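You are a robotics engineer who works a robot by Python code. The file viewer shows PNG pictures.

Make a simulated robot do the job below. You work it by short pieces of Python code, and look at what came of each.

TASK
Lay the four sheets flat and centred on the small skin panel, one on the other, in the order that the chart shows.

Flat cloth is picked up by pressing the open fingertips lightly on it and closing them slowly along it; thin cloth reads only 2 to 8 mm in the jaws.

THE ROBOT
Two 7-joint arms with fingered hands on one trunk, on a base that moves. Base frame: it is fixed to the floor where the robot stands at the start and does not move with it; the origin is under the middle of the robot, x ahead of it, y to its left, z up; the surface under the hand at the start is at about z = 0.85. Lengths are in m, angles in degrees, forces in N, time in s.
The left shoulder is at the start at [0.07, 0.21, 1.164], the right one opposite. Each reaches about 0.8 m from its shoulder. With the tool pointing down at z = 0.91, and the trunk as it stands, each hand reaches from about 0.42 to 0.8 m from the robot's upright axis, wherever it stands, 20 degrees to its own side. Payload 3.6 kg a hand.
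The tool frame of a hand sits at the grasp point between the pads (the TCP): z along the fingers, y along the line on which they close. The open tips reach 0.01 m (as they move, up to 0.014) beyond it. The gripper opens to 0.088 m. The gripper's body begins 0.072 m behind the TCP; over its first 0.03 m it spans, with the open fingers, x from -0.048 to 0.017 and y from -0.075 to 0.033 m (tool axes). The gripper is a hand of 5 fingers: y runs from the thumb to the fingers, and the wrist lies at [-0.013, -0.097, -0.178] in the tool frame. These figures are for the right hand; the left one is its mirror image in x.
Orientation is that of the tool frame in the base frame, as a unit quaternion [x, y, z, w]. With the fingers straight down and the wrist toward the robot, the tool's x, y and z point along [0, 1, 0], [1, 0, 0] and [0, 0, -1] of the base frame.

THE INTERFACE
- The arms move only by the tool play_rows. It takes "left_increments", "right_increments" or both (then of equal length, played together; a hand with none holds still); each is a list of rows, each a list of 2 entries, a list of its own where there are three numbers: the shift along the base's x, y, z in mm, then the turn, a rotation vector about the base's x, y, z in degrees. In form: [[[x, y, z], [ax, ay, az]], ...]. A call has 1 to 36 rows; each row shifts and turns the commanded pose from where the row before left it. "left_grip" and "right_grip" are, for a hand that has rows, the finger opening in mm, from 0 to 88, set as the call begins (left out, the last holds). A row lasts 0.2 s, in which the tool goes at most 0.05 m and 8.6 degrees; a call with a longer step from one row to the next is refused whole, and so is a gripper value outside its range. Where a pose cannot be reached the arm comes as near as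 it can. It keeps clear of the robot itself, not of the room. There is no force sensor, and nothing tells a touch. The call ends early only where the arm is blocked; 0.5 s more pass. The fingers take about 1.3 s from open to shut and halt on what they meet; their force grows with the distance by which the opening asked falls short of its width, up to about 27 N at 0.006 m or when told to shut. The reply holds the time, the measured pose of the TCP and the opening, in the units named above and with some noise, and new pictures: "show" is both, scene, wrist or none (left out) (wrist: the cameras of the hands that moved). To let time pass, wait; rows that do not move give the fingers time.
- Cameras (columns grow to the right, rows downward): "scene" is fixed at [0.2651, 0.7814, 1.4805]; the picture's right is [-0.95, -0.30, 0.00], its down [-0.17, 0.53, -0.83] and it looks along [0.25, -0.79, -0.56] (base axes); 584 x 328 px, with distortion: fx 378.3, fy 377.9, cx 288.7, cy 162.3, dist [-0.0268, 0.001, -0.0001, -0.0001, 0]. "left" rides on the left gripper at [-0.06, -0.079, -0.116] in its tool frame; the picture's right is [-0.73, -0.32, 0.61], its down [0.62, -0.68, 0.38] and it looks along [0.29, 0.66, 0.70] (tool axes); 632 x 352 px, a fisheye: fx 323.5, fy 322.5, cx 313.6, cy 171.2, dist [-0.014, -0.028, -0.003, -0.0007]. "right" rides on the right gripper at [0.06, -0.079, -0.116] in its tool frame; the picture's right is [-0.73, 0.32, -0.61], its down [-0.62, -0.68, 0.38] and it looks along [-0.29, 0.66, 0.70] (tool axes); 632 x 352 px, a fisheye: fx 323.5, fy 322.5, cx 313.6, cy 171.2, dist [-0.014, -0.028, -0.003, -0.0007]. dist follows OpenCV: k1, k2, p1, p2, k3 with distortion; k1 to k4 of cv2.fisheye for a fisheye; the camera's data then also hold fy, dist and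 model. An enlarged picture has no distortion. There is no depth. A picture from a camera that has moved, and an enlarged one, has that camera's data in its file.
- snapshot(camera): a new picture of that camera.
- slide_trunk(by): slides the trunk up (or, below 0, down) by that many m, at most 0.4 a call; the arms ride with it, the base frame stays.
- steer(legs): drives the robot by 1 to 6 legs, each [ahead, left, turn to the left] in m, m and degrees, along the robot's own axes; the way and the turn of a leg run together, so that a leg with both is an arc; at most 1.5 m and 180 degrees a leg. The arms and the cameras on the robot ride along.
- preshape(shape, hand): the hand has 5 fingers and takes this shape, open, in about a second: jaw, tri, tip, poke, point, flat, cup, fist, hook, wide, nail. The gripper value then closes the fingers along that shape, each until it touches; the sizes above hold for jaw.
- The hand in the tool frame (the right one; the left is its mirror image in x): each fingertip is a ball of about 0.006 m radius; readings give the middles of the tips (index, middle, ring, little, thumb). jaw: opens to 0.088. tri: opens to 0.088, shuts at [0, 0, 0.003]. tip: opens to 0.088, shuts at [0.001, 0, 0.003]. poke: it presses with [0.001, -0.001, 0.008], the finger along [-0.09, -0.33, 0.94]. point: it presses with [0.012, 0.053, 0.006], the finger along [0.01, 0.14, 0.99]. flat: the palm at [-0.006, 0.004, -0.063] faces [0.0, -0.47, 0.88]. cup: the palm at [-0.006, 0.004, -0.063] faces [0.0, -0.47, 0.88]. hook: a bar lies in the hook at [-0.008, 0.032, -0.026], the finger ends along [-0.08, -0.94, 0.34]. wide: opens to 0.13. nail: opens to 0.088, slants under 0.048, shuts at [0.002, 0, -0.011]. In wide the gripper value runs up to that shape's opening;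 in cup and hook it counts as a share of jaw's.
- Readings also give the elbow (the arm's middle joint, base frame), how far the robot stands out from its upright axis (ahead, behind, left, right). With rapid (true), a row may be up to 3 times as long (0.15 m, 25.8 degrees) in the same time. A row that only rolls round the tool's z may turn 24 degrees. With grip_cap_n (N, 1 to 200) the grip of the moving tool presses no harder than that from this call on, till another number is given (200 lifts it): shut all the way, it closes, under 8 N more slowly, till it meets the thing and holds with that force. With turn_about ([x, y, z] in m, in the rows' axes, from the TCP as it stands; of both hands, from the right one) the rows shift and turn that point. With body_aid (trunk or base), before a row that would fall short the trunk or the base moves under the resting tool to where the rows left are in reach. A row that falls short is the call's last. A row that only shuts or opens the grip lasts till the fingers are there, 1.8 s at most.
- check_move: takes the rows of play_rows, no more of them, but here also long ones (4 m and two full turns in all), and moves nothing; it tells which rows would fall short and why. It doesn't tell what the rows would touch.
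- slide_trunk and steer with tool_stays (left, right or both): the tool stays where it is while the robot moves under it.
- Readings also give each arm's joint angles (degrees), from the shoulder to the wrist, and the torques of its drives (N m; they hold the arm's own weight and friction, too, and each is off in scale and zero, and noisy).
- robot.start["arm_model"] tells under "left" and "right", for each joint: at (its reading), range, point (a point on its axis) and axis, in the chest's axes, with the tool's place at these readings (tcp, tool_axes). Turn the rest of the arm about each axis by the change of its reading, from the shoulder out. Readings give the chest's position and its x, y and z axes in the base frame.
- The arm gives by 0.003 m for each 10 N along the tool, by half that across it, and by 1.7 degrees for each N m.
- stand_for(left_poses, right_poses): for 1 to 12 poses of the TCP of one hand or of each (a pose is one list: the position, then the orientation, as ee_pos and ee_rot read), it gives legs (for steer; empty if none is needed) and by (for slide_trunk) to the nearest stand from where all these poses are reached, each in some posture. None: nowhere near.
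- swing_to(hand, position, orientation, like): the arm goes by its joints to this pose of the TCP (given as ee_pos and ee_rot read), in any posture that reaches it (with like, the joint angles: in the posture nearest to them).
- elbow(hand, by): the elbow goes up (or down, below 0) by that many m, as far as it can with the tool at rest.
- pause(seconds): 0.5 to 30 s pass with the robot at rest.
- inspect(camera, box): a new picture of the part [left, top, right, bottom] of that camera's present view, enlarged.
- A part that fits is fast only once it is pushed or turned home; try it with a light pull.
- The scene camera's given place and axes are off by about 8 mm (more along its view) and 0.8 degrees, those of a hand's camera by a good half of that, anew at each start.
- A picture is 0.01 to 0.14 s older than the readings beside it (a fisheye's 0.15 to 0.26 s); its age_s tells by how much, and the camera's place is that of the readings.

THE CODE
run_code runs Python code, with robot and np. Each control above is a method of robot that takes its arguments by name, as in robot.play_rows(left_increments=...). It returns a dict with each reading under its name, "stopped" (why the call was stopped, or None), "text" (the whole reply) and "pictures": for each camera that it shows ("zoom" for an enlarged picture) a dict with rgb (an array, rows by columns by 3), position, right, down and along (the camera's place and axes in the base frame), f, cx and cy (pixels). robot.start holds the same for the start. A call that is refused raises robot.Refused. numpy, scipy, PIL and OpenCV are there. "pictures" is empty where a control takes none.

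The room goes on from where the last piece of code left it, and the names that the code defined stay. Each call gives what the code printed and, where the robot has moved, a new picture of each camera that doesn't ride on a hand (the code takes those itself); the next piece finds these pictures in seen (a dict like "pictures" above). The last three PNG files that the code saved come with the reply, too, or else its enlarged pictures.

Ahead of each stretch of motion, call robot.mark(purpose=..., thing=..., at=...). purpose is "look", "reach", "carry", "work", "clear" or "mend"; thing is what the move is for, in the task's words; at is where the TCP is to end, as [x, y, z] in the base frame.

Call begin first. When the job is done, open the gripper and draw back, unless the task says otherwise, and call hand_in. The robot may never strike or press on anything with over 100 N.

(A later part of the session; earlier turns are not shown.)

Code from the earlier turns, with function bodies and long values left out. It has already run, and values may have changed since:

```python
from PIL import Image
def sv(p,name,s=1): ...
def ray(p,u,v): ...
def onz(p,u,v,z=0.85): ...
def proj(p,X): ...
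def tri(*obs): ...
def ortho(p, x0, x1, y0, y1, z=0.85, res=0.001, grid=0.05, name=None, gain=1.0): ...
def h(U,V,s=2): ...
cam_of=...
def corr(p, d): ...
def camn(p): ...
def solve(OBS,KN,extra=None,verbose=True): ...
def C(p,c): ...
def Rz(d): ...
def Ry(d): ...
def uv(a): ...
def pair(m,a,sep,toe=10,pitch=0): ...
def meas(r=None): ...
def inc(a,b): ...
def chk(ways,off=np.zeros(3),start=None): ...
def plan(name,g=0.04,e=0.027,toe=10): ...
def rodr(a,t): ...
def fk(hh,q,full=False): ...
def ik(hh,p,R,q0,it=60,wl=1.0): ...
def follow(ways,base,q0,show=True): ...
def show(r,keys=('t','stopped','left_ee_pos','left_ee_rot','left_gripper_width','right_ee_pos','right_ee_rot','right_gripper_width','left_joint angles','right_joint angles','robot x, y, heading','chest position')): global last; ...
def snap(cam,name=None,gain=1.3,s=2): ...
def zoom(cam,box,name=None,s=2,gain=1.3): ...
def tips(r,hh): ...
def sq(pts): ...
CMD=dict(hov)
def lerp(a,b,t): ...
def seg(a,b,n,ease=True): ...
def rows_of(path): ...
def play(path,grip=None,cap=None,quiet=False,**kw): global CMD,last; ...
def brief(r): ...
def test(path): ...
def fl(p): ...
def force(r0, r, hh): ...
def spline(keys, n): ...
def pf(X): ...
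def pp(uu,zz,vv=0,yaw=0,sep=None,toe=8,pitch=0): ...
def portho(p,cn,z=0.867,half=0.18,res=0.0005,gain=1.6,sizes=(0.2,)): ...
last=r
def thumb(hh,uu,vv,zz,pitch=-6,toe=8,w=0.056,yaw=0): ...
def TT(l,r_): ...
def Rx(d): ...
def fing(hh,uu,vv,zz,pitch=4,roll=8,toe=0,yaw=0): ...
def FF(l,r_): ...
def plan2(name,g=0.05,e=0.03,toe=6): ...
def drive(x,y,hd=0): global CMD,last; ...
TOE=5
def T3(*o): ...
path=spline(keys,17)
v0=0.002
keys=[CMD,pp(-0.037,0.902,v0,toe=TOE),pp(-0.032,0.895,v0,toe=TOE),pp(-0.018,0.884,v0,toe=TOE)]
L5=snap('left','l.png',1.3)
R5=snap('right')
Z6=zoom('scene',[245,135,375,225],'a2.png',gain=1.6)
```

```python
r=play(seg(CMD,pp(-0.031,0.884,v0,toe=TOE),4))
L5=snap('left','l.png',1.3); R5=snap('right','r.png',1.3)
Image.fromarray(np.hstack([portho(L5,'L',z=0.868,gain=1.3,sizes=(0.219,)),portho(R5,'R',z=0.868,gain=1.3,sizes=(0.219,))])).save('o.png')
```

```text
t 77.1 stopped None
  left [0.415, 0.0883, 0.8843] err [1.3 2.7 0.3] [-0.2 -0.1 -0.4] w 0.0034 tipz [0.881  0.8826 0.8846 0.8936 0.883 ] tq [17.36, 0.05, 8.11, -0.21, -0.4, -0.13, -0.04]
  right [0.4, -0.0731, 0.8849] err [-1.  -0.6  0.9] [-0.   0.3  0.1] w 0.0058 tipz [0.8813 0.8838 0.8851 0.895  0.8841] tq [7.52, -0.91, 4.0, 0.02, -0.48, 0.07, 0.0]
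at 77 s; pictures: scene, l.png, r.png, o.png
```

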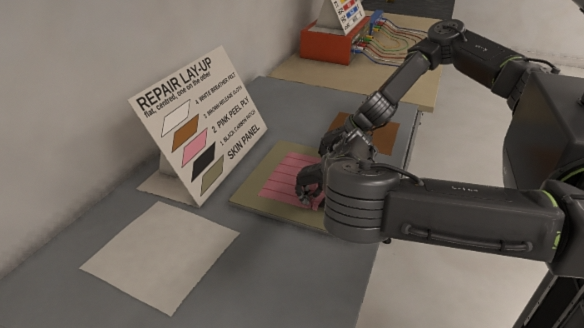

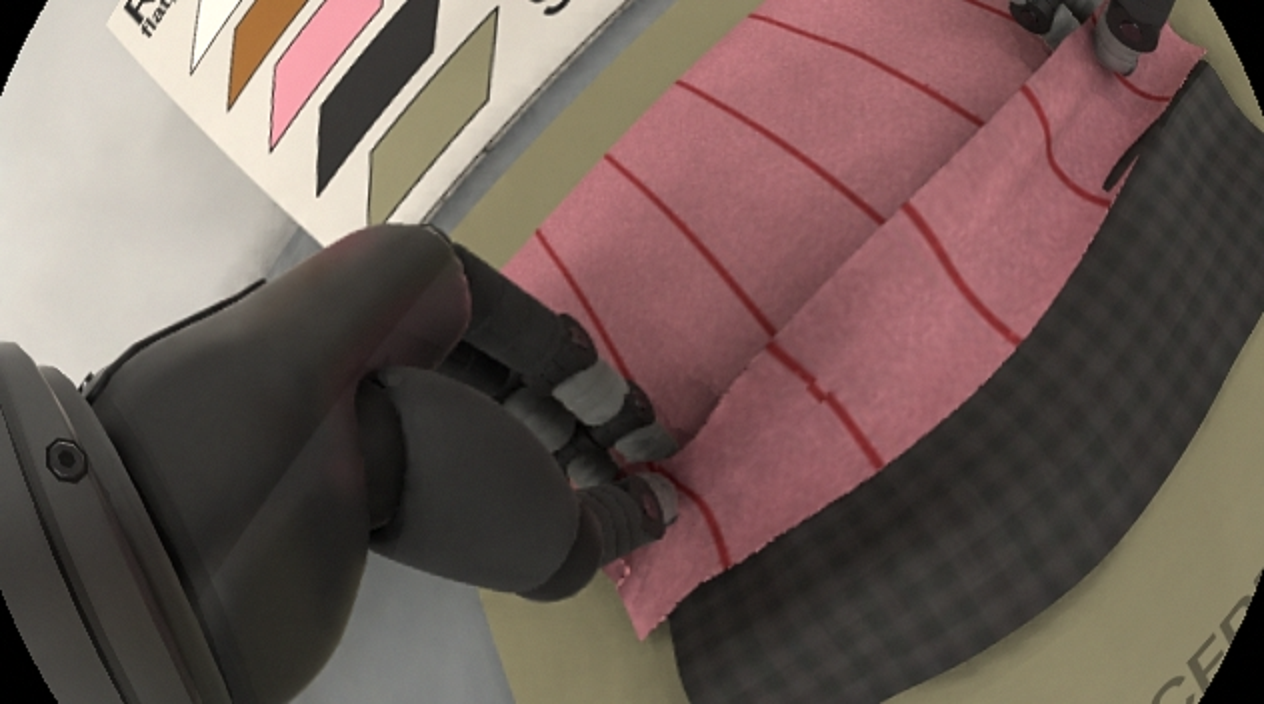

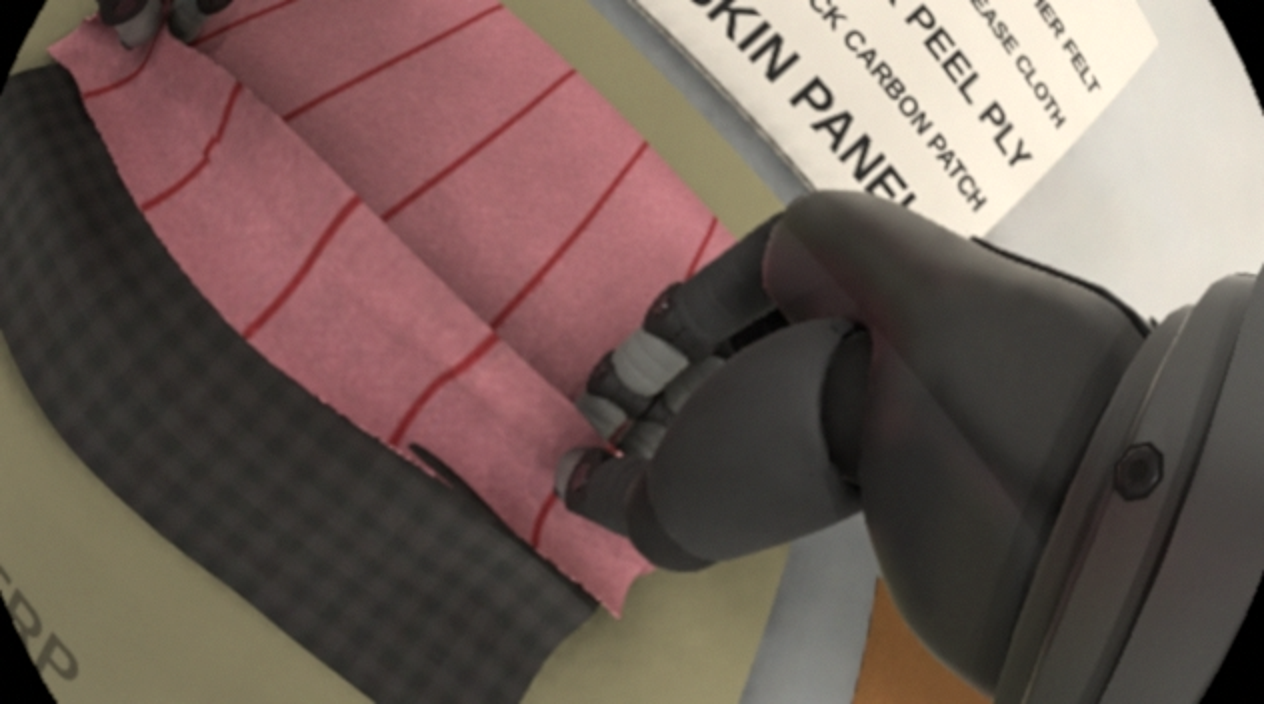

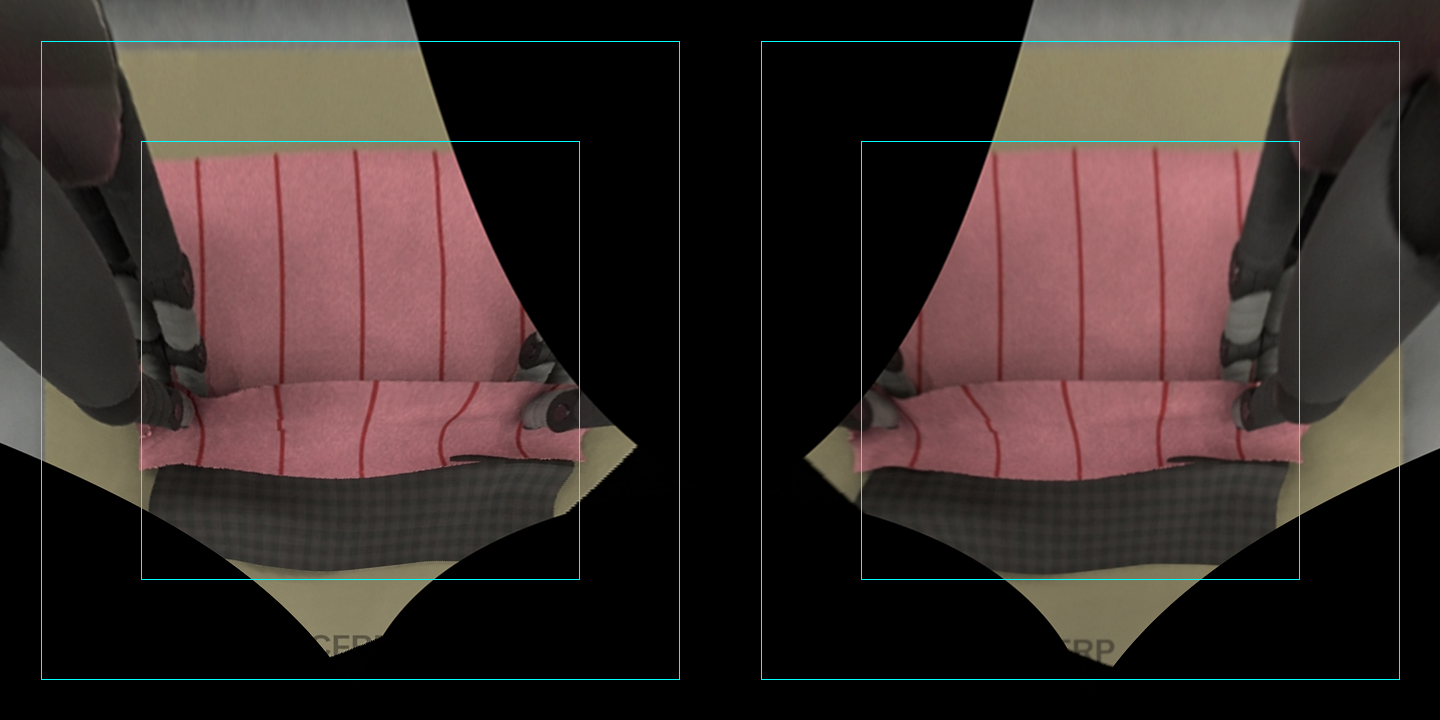

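```python
L5=snap('left'); R5=snap('right')
Image.fromarray(np.hstack([portho(L5,'L',z=0.868,gain=1.3,sizes=(0.219,0.2)),portho(R5,'R',z=0.868,gain=1.3,sizes=(0.219,0.2))])).save('o.png')
A=zoom('left',[490,0,620,130],'a1.png',gain=1.5)
B=zoom('scene',[280,175,335,215],'a2.png',gain=1.6)
```

```text
at 77 s; pictures: o.png, a1.png, a2.png
```

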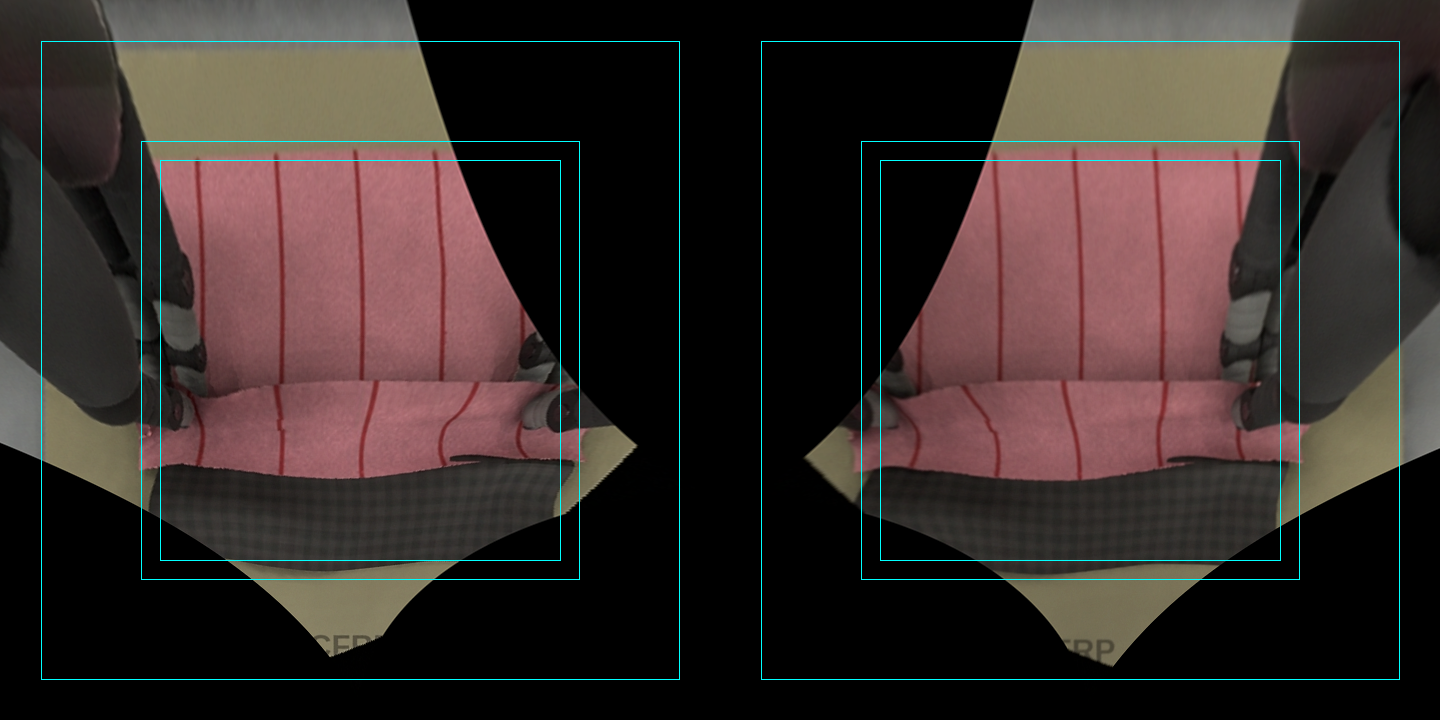

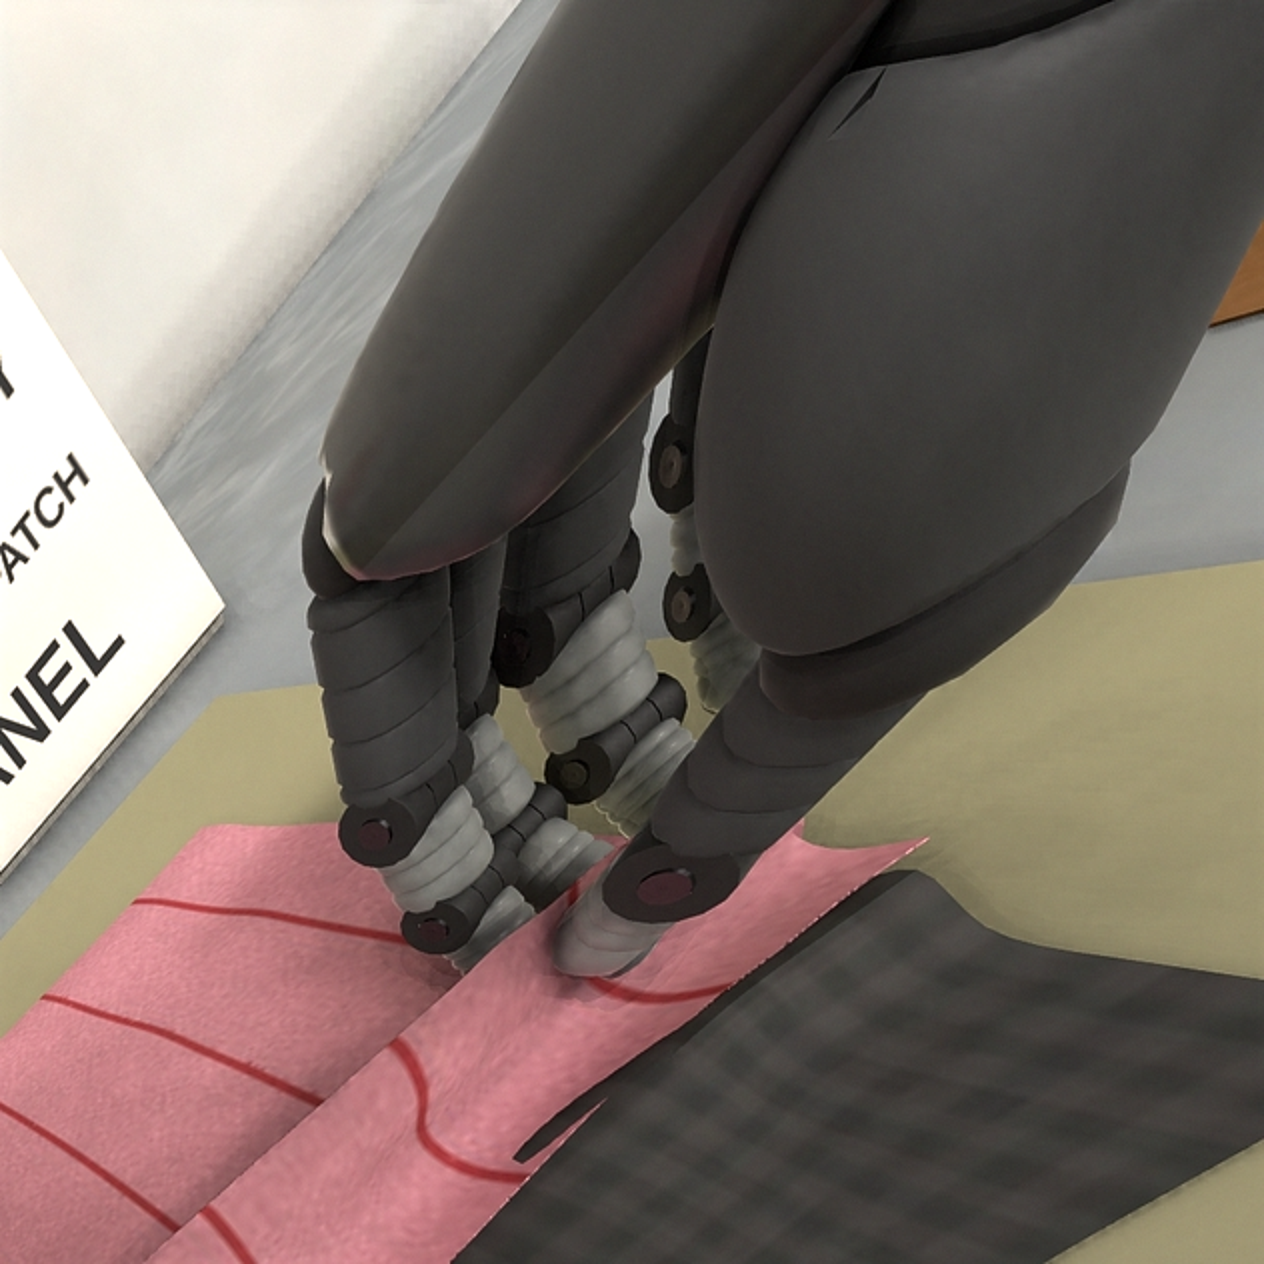

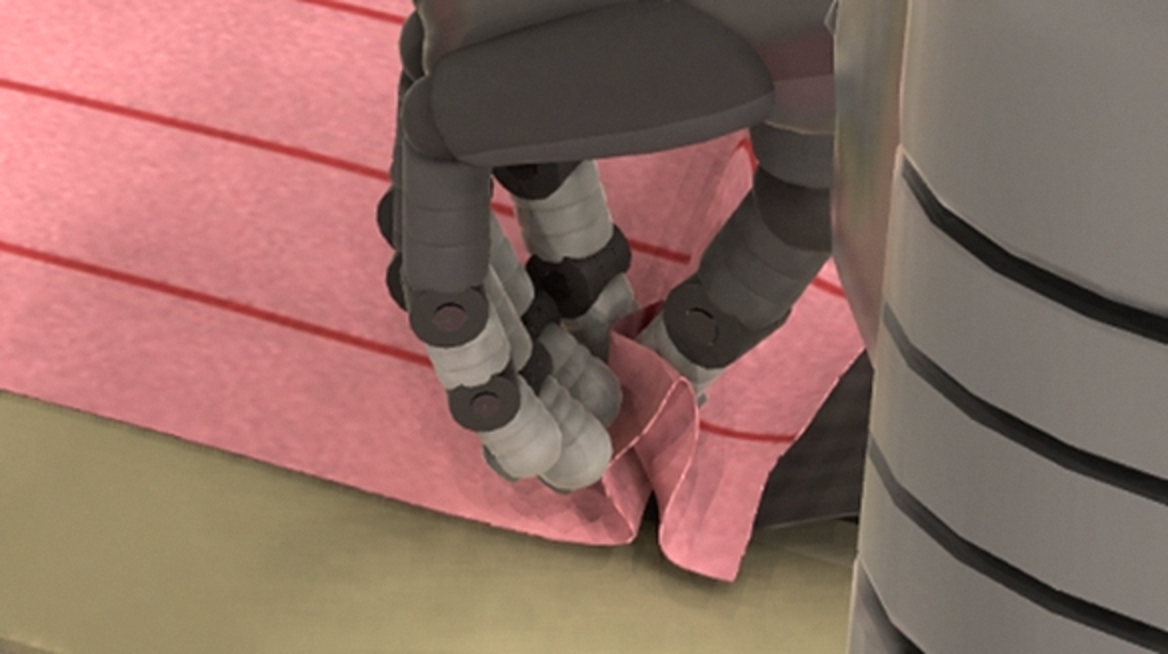

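```python
robot.mark(purpose='mend',thing='pink peel ply',at=fl(pp(-0.033,0.912,v0,toe=TOE)['left'][0]))
r=play(spline([CMD,pp(-0.026,0.898,v0,toe=TOE),pp(-0.03,0.914,v0,toe=TOE)],6)+[pp(-0.03,0.914,v0,toe=TOE)])
L5=snap('left','l.png',1.3); R5=snap('right')
Image.fromarray(np.hstack([portho(L5,'L',z=0.868,gain=1.3,sizes=(0.219,0.2)),portho(R5,'R',z=0.868,gain=1.3,sizes=(0.219,0.2))])).save('o.png')
B=zoom('scene',[250,160,335,215],'a2.png',gain=1.6)
```

```text
t 78.8 stopped None
  left [0.4129, 0.0878, 0.9132] err [-1.8  2.3 -0.8] [-0.2 -0.1 -0.4] w 0.0034 tipz [0.9099 0.9115 0.9135 0.9225 0.9119] tq [18.33, 0.52, 8.04, -0.68, -0.51, -0.02, -0.02]
  right [0.4011, -0.0708, 0.9127] err [-0.9  1.8 -1.3] [-0.1  0.2  0.1] w 0.0058 tipz [0.9092 0.9116 0.9129 0.9228 0.9119] tq [7.47, -1.52, 4.13, 0.0, -0.5, -0.17, -0.02]
at 79 s; pictures: scene, l.png, o.png, a2.png
```

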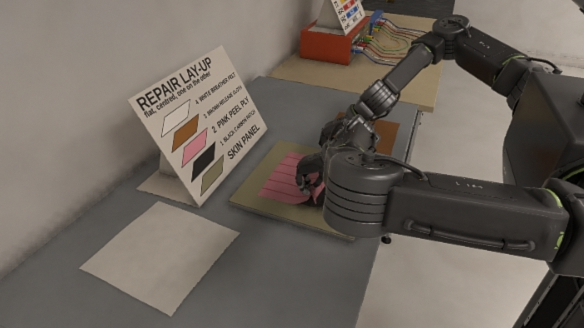

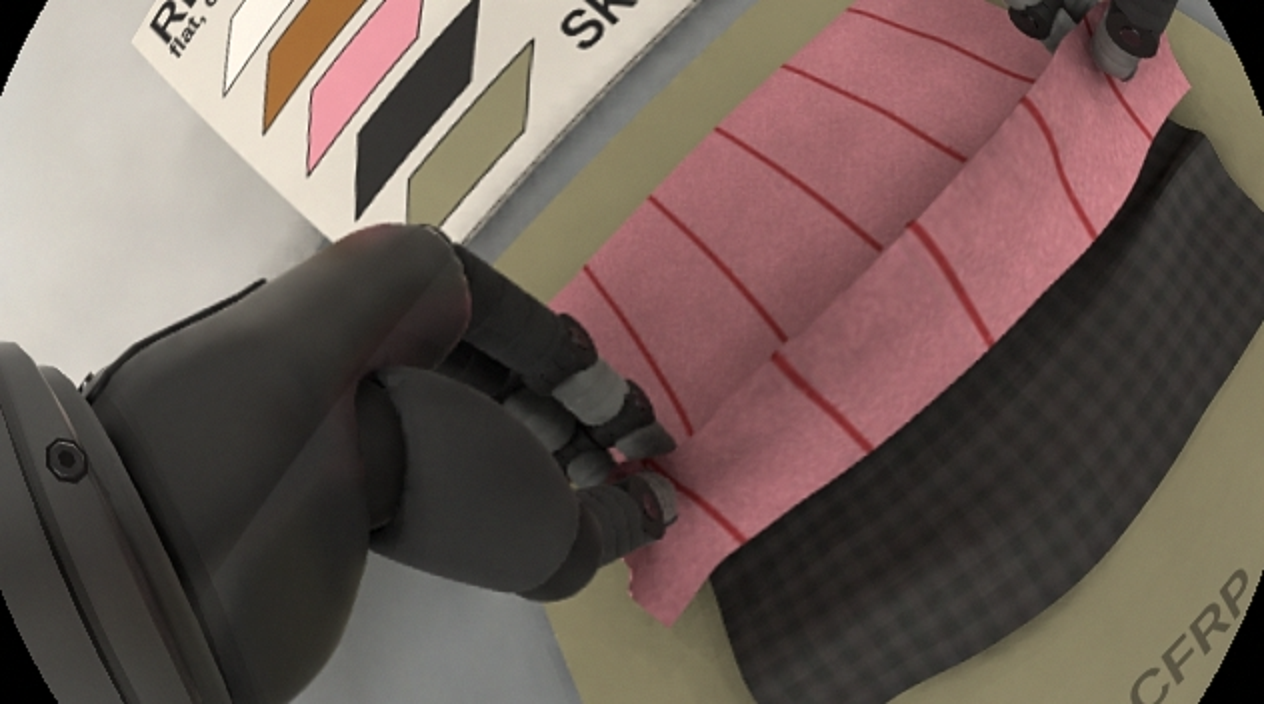

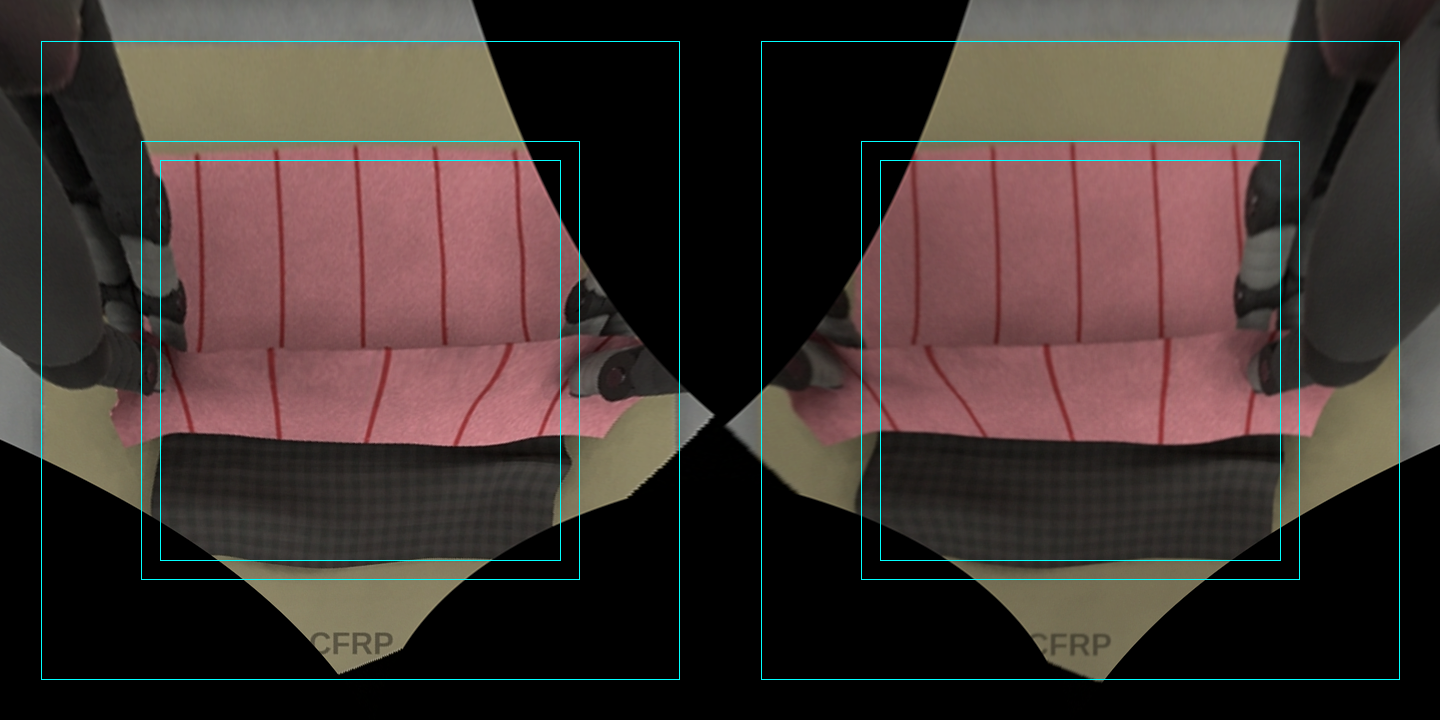

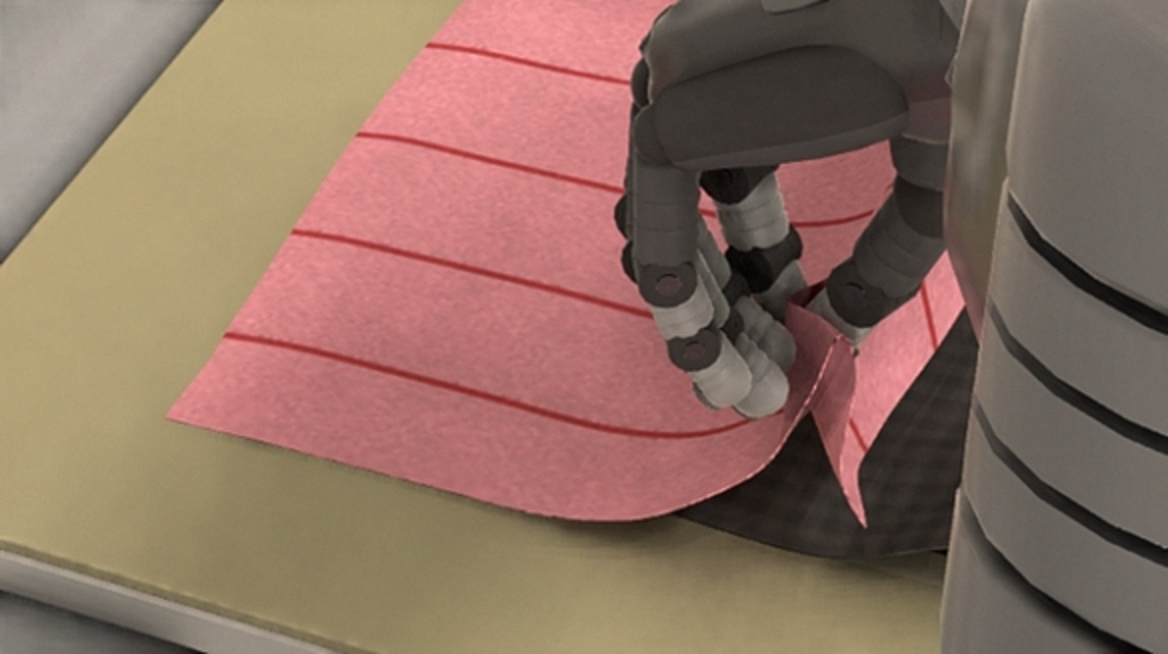

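```python
print(last['left_joint angles'],last['right_joint angles'],last['chest position'])
for pt in (12,20,28):
    keys=[CMD,pp(-0.034,0.908,v0,toe=TOE,pitch=pt),pp(-0.041,0.885,v0,toe=TOE,pitch=pt),pp(-0.042,0.877,v0,toe=TOE,pitch=-0.5),pp(-0.065,0.877,v0,toe=TOE,pitch=-0.5)]
    print(pt,test(keys[1:]))
    w=keys[2]['right']; print((w[0]+w[1].apply(last['right_fingertips']))[:,2].round(4))
follow(keys[1:],np.array(last['chest position']),{hh:np.array(last[hh+'_joint angles']) for hh in CMD})
```

```text
[93.1, 12.3, -106.3, 100.6, 51.2, -70.0, 90.4] [104.8, 58.8, -121.8, 122.9, -133.1, 57.6, -99.9] [-0.0946, 0.1473, 1.1643]
12 every row is in reach

[0.8798 0.8823 0.8839 0.8933 0.885 ]
20 every row is in reach

[0.8788 0.8813 0.883  0.8919 0.8856]
28 every row is in reach

[0.8779 0.8804 0.8822 0.8903 0.8862]
left [0.411 0.086 0.908] [ 101.    3. -116.   76.  101.  -62.   61.] 0.0 19 [0.28 0.35 1.21]
left [0.404 0.086 0.885] [  99.    3. -118.   77.   98.  -60.   63.] 0.0 21 [0.28 0.35 1.2 ]
left [0.403 0.086 0.877] [ 100.    6. -121.  100.   51.  -60.  103.] 0.0 21 [0.28 0.37 1.2 ]
left [0.38  0.088 0.877] [ 101.    6. -122.  105.   50.  -62.  108.] 0.0 19 [0.28 0.37 1.21]
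right [ 0.398 -0.072  0.908] [ 105.   49. -121.  101.  -89.   62. -129.] 0.0 19 [ 0.19 -0.28  1.21]
right [ 0.391 -0.072  0.885] [ 101.   49. -120.  101.  -93.   61. -128.] 0.0 20 [ 0.19 -0.28  1.19]
right [ 0.39  -0.072  0.877] [  91.   61. -114.  123. -142.   59.  -99.] 0.0 21 [ 0.15 -0.32  1.16]
right [ 0.367 -0.07   0.877] [  89.   63. -112.  128. -144.   62.  -98.] 0.0 16 [ 0.13 -0.32  1.15]
at 79 s; pictures: scene
```

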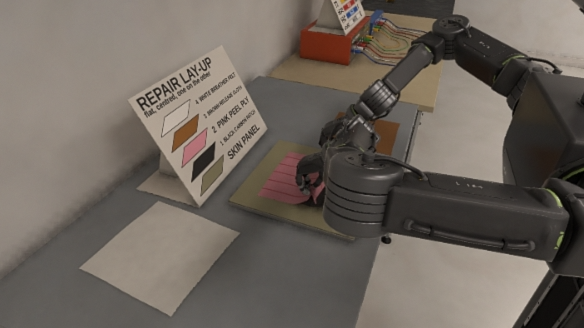

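```python
robot.mark(purpose='carry',thing='pink peel ply',at=fl(pp(-0.04,0.878,v0,toe=TOE)['left'][0]))
r=play(seg(CMD,pp(-0.032,0.908,v0,toe=TOE,pitch=26),6))
L5=snap('left','l.png',1.3); R5=snap('right','r.png',1.3)
B=zoom('scene',[250,160,335,215],'a2.png',gain=1.6)
```

```text
t 80.7 stopped None
  left [0.4122, 0.0878, 0.9076] err [-0.5  2.1 -0.4] [ 0.  -0.  -0.3] w 0.0034 tipz [0.902  0.9035 0.9073 0.9135 0.9084] tq [20.26, 0.4, 7.79, -0.48, -0.17, 0.1, 0.0]
  right [0.3997, -0.0718, 0.9059] err [-0.3  0.6 -2.1] [ 0.  -0.  -0.1] w 0.0059 tipz [0.8991 0.9015 0.9033 0.9116 0.9069] tq [8.68, -2.02, 4.46, -1.06, -0.19, -0.2, 0.02]
at 81 s; pictures: scene, l.png, r.png, a2.png
```

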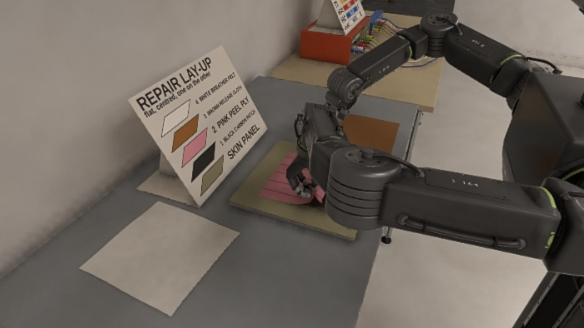

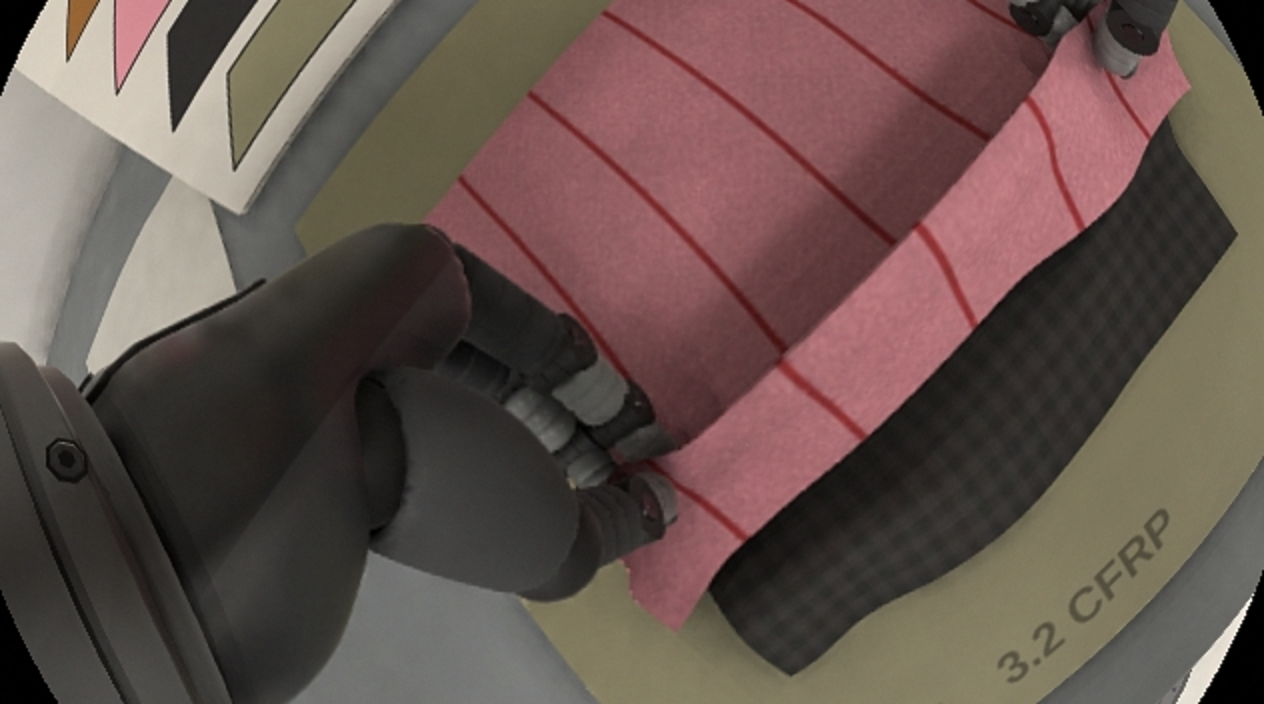

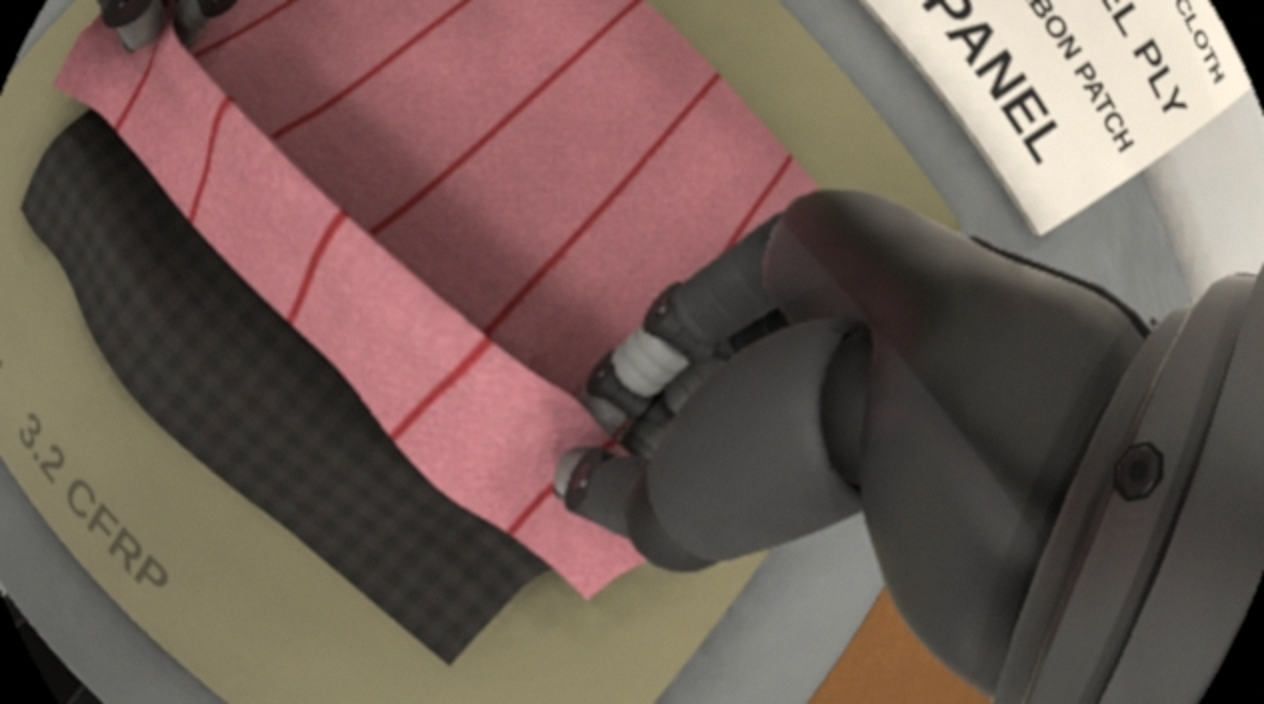

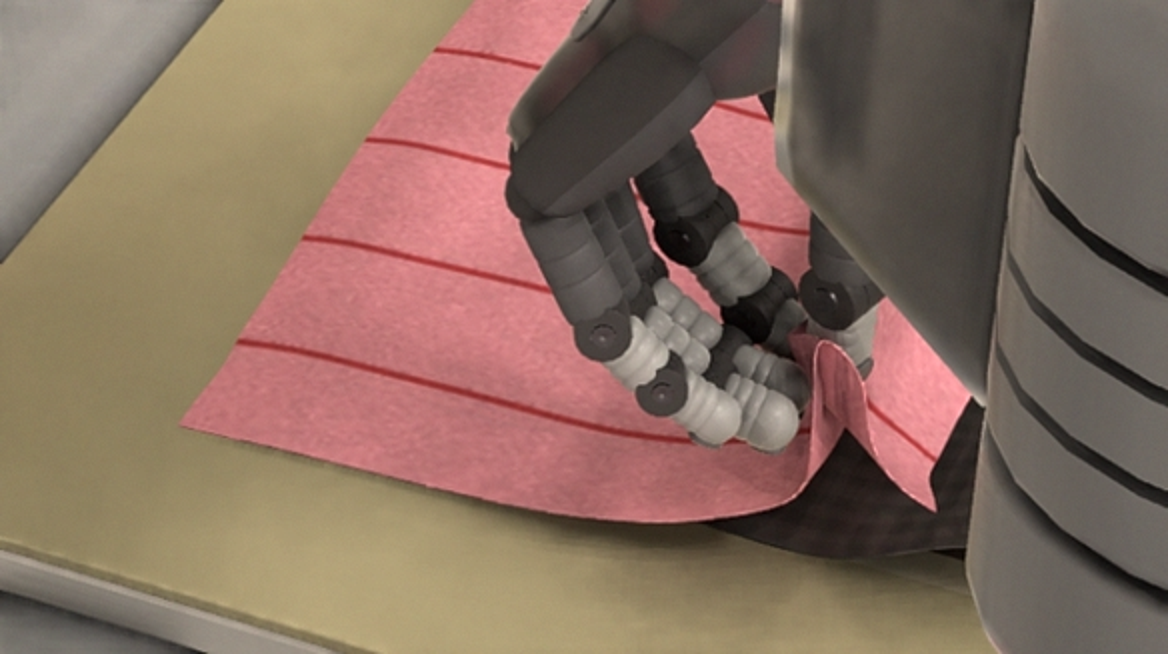

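```python
print('flap l',T3((L5,677,631),(R5,55,87),(B,936,513)))
print('flap r',T3((L5,1190,89),(R5,588,600)))
for a_,b_ in(((747,540),(118,131)),((865,438),(191,220)),((976,327),(291,321)),((1084,229),(394,438)),((1150,138),(510,533))): print(T3((L5,*a_),(R5,*b_)))
print('far l',pf(onz(C(B,'S'),*h(180,426),z=0.867)))
print('black',T3((L5,791,676),(R5,21,207)),T3((L5,1238,234),(R5,450,666)))
```

```text
flap l (array([-0.0644,  0.1055,  0.8942]), [0.001, 0.0003, 0.0012])
flap r (array([-0.0581, -0.1079,  0.8832]), [0.0, 0.0])
(array([-0.0559,  0.0783,  0.8853]), [0.0002, 0.0002])
(array([-0.0552,  0.0389,  0.8855]), [0.0003, 0.0003])
(array([-0.054 , -0.    ,  0.8836]), [0.0001, 0.0001])
(array([-0.0572, -0.0389,  0.8875]), [0.0001, 0.0001])
(array([-0.0563, -0.0772,  0.8863]), [0.0002, 0.0002])
far l [0.0986 0.1131 0.867 ]
black (array([-0.0958,  0.0964,  0.8764]), [0.0004, 0.0004]) (array([-0.1004, -0.0952,  0.8672]), [0.0004, 0.0004])
at 81 s; pictures: none, as the robot has not moved
```

```python
path=spline([CMD,pp(-0.032,0.888,v0,toe=TOE,pitch=26),pp(-0.034,0.882,v0,toe=TOE,pitch=16),pp(-0.036,0.8785,v0,toe=TOE,pitch=-0.5)],10)
r=play(path+[path[-1]])
L5=snap('left','l.png',1.3); R5=snap('right')
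Image.fromarray(np.hstack([portho(L5,'L',z=0.868,gain=1.3,sizes=(0.219,0.2)),portho(R5,'R',z=0.868,gain=1.3,sizes=(0.219,0.2))])).save('o.png')
B=zoom('scene',[250,160,335,215],'a2.png',gain=1.6)
```

```text
t 83.4 stopped None
  left [0.4101, 0.0867, 0.8787] err [1.4 0.7 0.2] [ 0.1  0.2 -0.2] w 0.0034 tipz [0.8754 0.877  0.8791 0.8882 0.8774] tq [18.23, -0.04, 8.01, -0.59, -0.37, -0.05, -0.06]
  right [0.3969, -0.0712, 0.8778] err [ 0.9  0.9 -0.7] [ 0.1 -0.1 -0.1] w 0.0059 tipz [0.8744 0.8768 0.8778 0.8879 0.877 ] tq [7.25, -0.98, 4.07, 0.34, -0.57, -0.13, -0.01]
at 83 s; pictures: scene, l.png, o.png, a2.png
```

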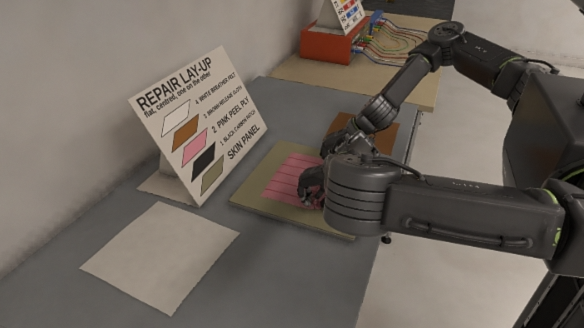

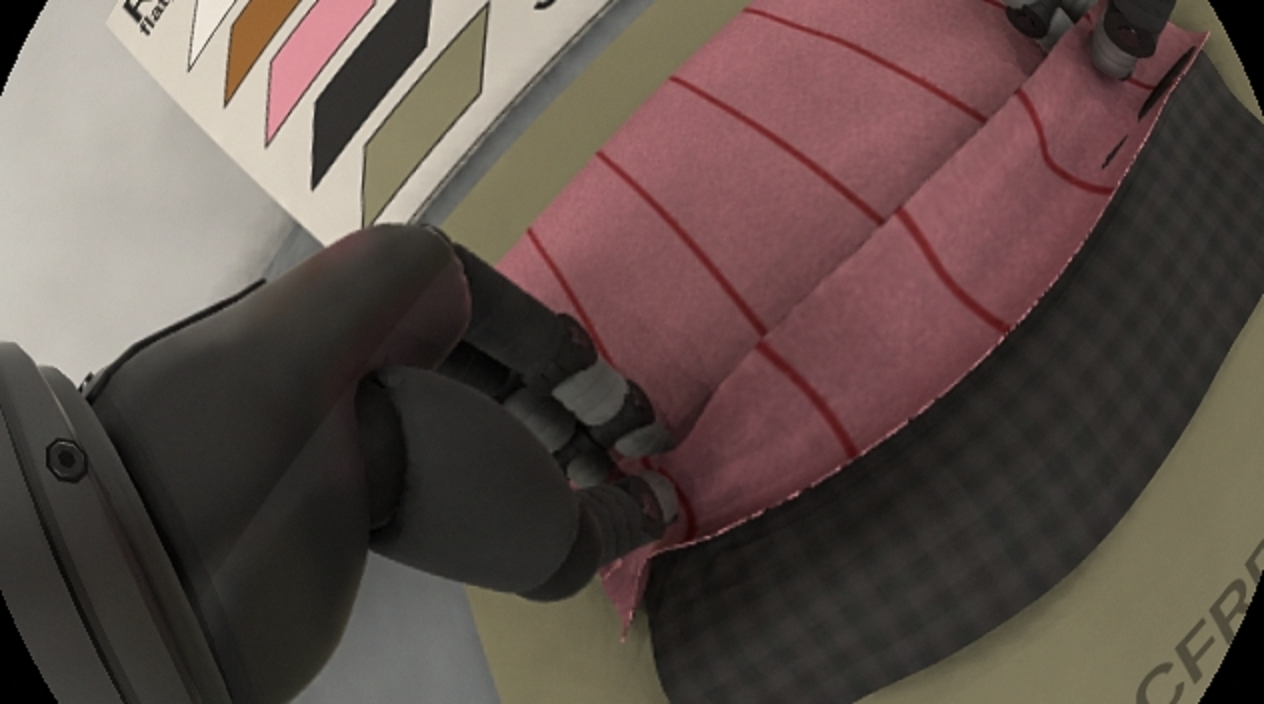

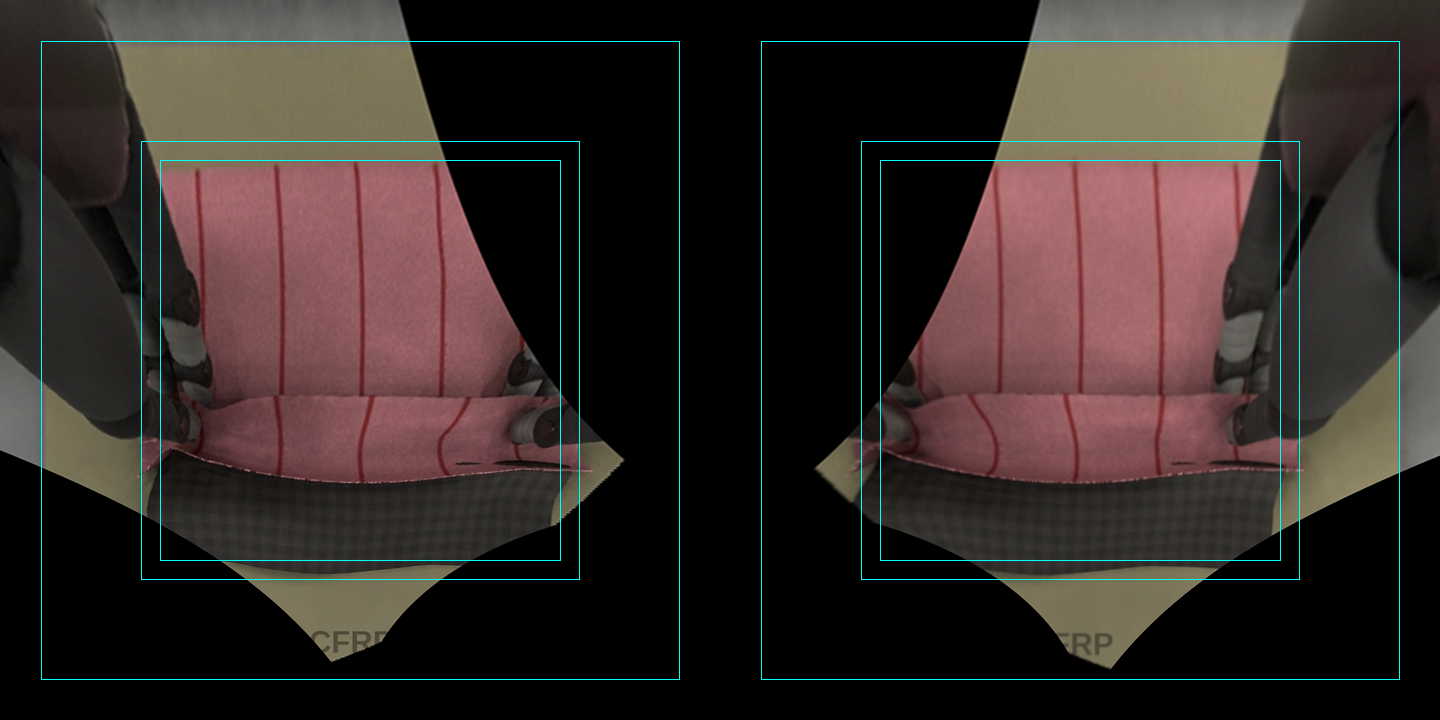

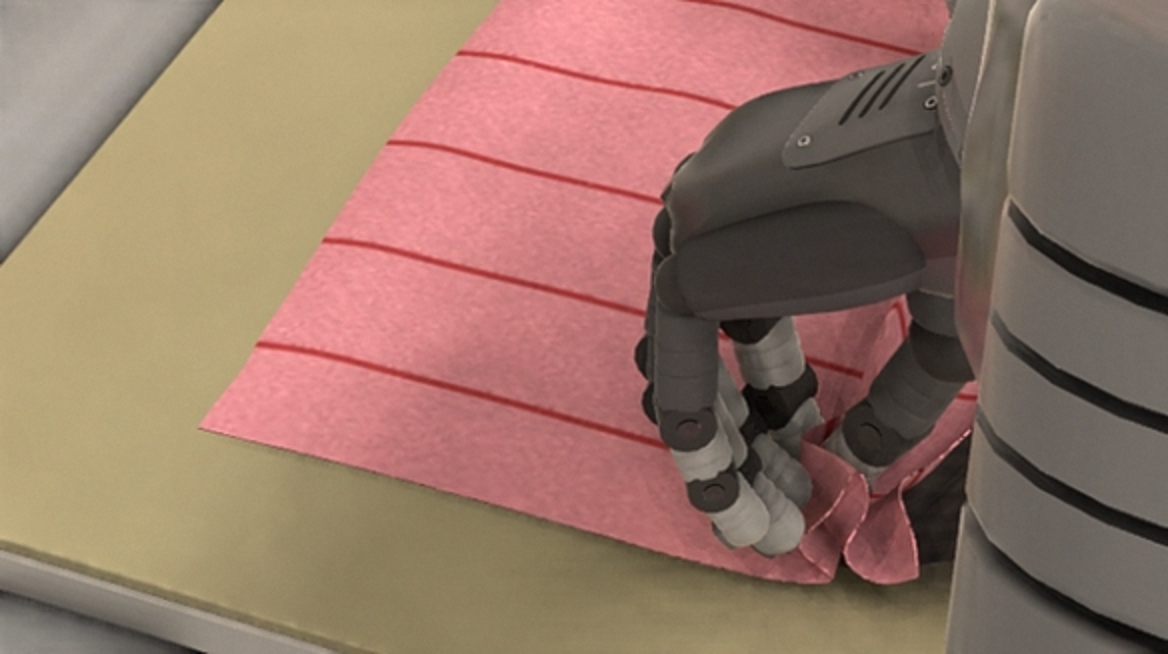

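```python
robot.mark(purpose='work',thing='pink peel ply',at=fl(pp(-0.057,0.877,v0,toe=TOE)['left'][0]))
r=play([pp(-0.036,0.8758,v0,toe=TOE,pitch=-0.5)])
path=seg(CMD,pp(-0.057,0.877,v0,toe=TOE,pitch=-0.5),4,ease=False)
r=play(path+[path[-1]],grip=70,cap=200)
print(r['left_fingertips'],r['right_fingertips'])
L5=snap('left','l.png',1.3); R5=snap('right')
Image.fromarray(np.hstack([portho(L5,'L',z=0.868,gain=1.3,sizes=(0.219,0.2)),portho(R5,'R',z=0.868,gain=1.3,sizes=(0.219,0.2))])).save('o.png')
B=zoom('scene',[250,160,335,215],'a2.png',gain=1.6)
```

```text
t 83.9 stopped None
  left [0.4093, 0.0878, 0.877] err [0.6 1.8 1.2] [ 0.1  0.2 -0.2] w 0.0035 tipz [0.8737 0.8753 0.8774 0.8865 0.8757] tq [16.11, 0.8, 6.24, -0.01, -0.14, -0.01, -0.04]
  right [0.3952, -0.0709, 0.877] err [-0.8  1.2  1.2] [ 0.1 -0.2  0.1] w 0.0062 tipz [0.8736 0.876  0.877  0.8871 0.8762] tq [6.35, -1.93, 3.45, -0.15, -0.4, -0.14, 0.01]
t 85.5 stopped None
  left [0.3875, 0.0895, 0.8769] err [-0.3  1.8 -0.1] [ 0.1  0.2 -0.2] w 0.0548 tipz [0.8717 0.8734 0.8774 0.8889 0.8738] tq [17.36, 0.68, 6.87, 0.42, -0.25, -0.09, -0.01]
  right [0.3747, -0.0691, 0.8772] err [-0.4  1.3  0.2] [ 0.   0.2 -0. ] w 0.0637 tipz [0.8739 0.8745 0.8774 0.8886 0.875 ] tq [7.08, -1.03, 3.76, 0.6, -0.55, 0.01, -0.03]
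[[-0.0053, 0.0339, 0.0053], [0.009, 0.0391, 0.0037], [0.0226, 0.0384, -0.0003], [0.0361, 0.0388, -0.0118], [-0.0014, -0.0254, 0.003]] [[0.0053, 0.0359, 0.0035], [-0.0095, 0.0409, 0.0029], [-0.0234, 0.0375, 0.0], [-0.0361, 0.0383, -0.0112], [0.0001, -0.0341, 0.002]]
at 86 s; pictures: scene, l.png, o.png, a2.png
```

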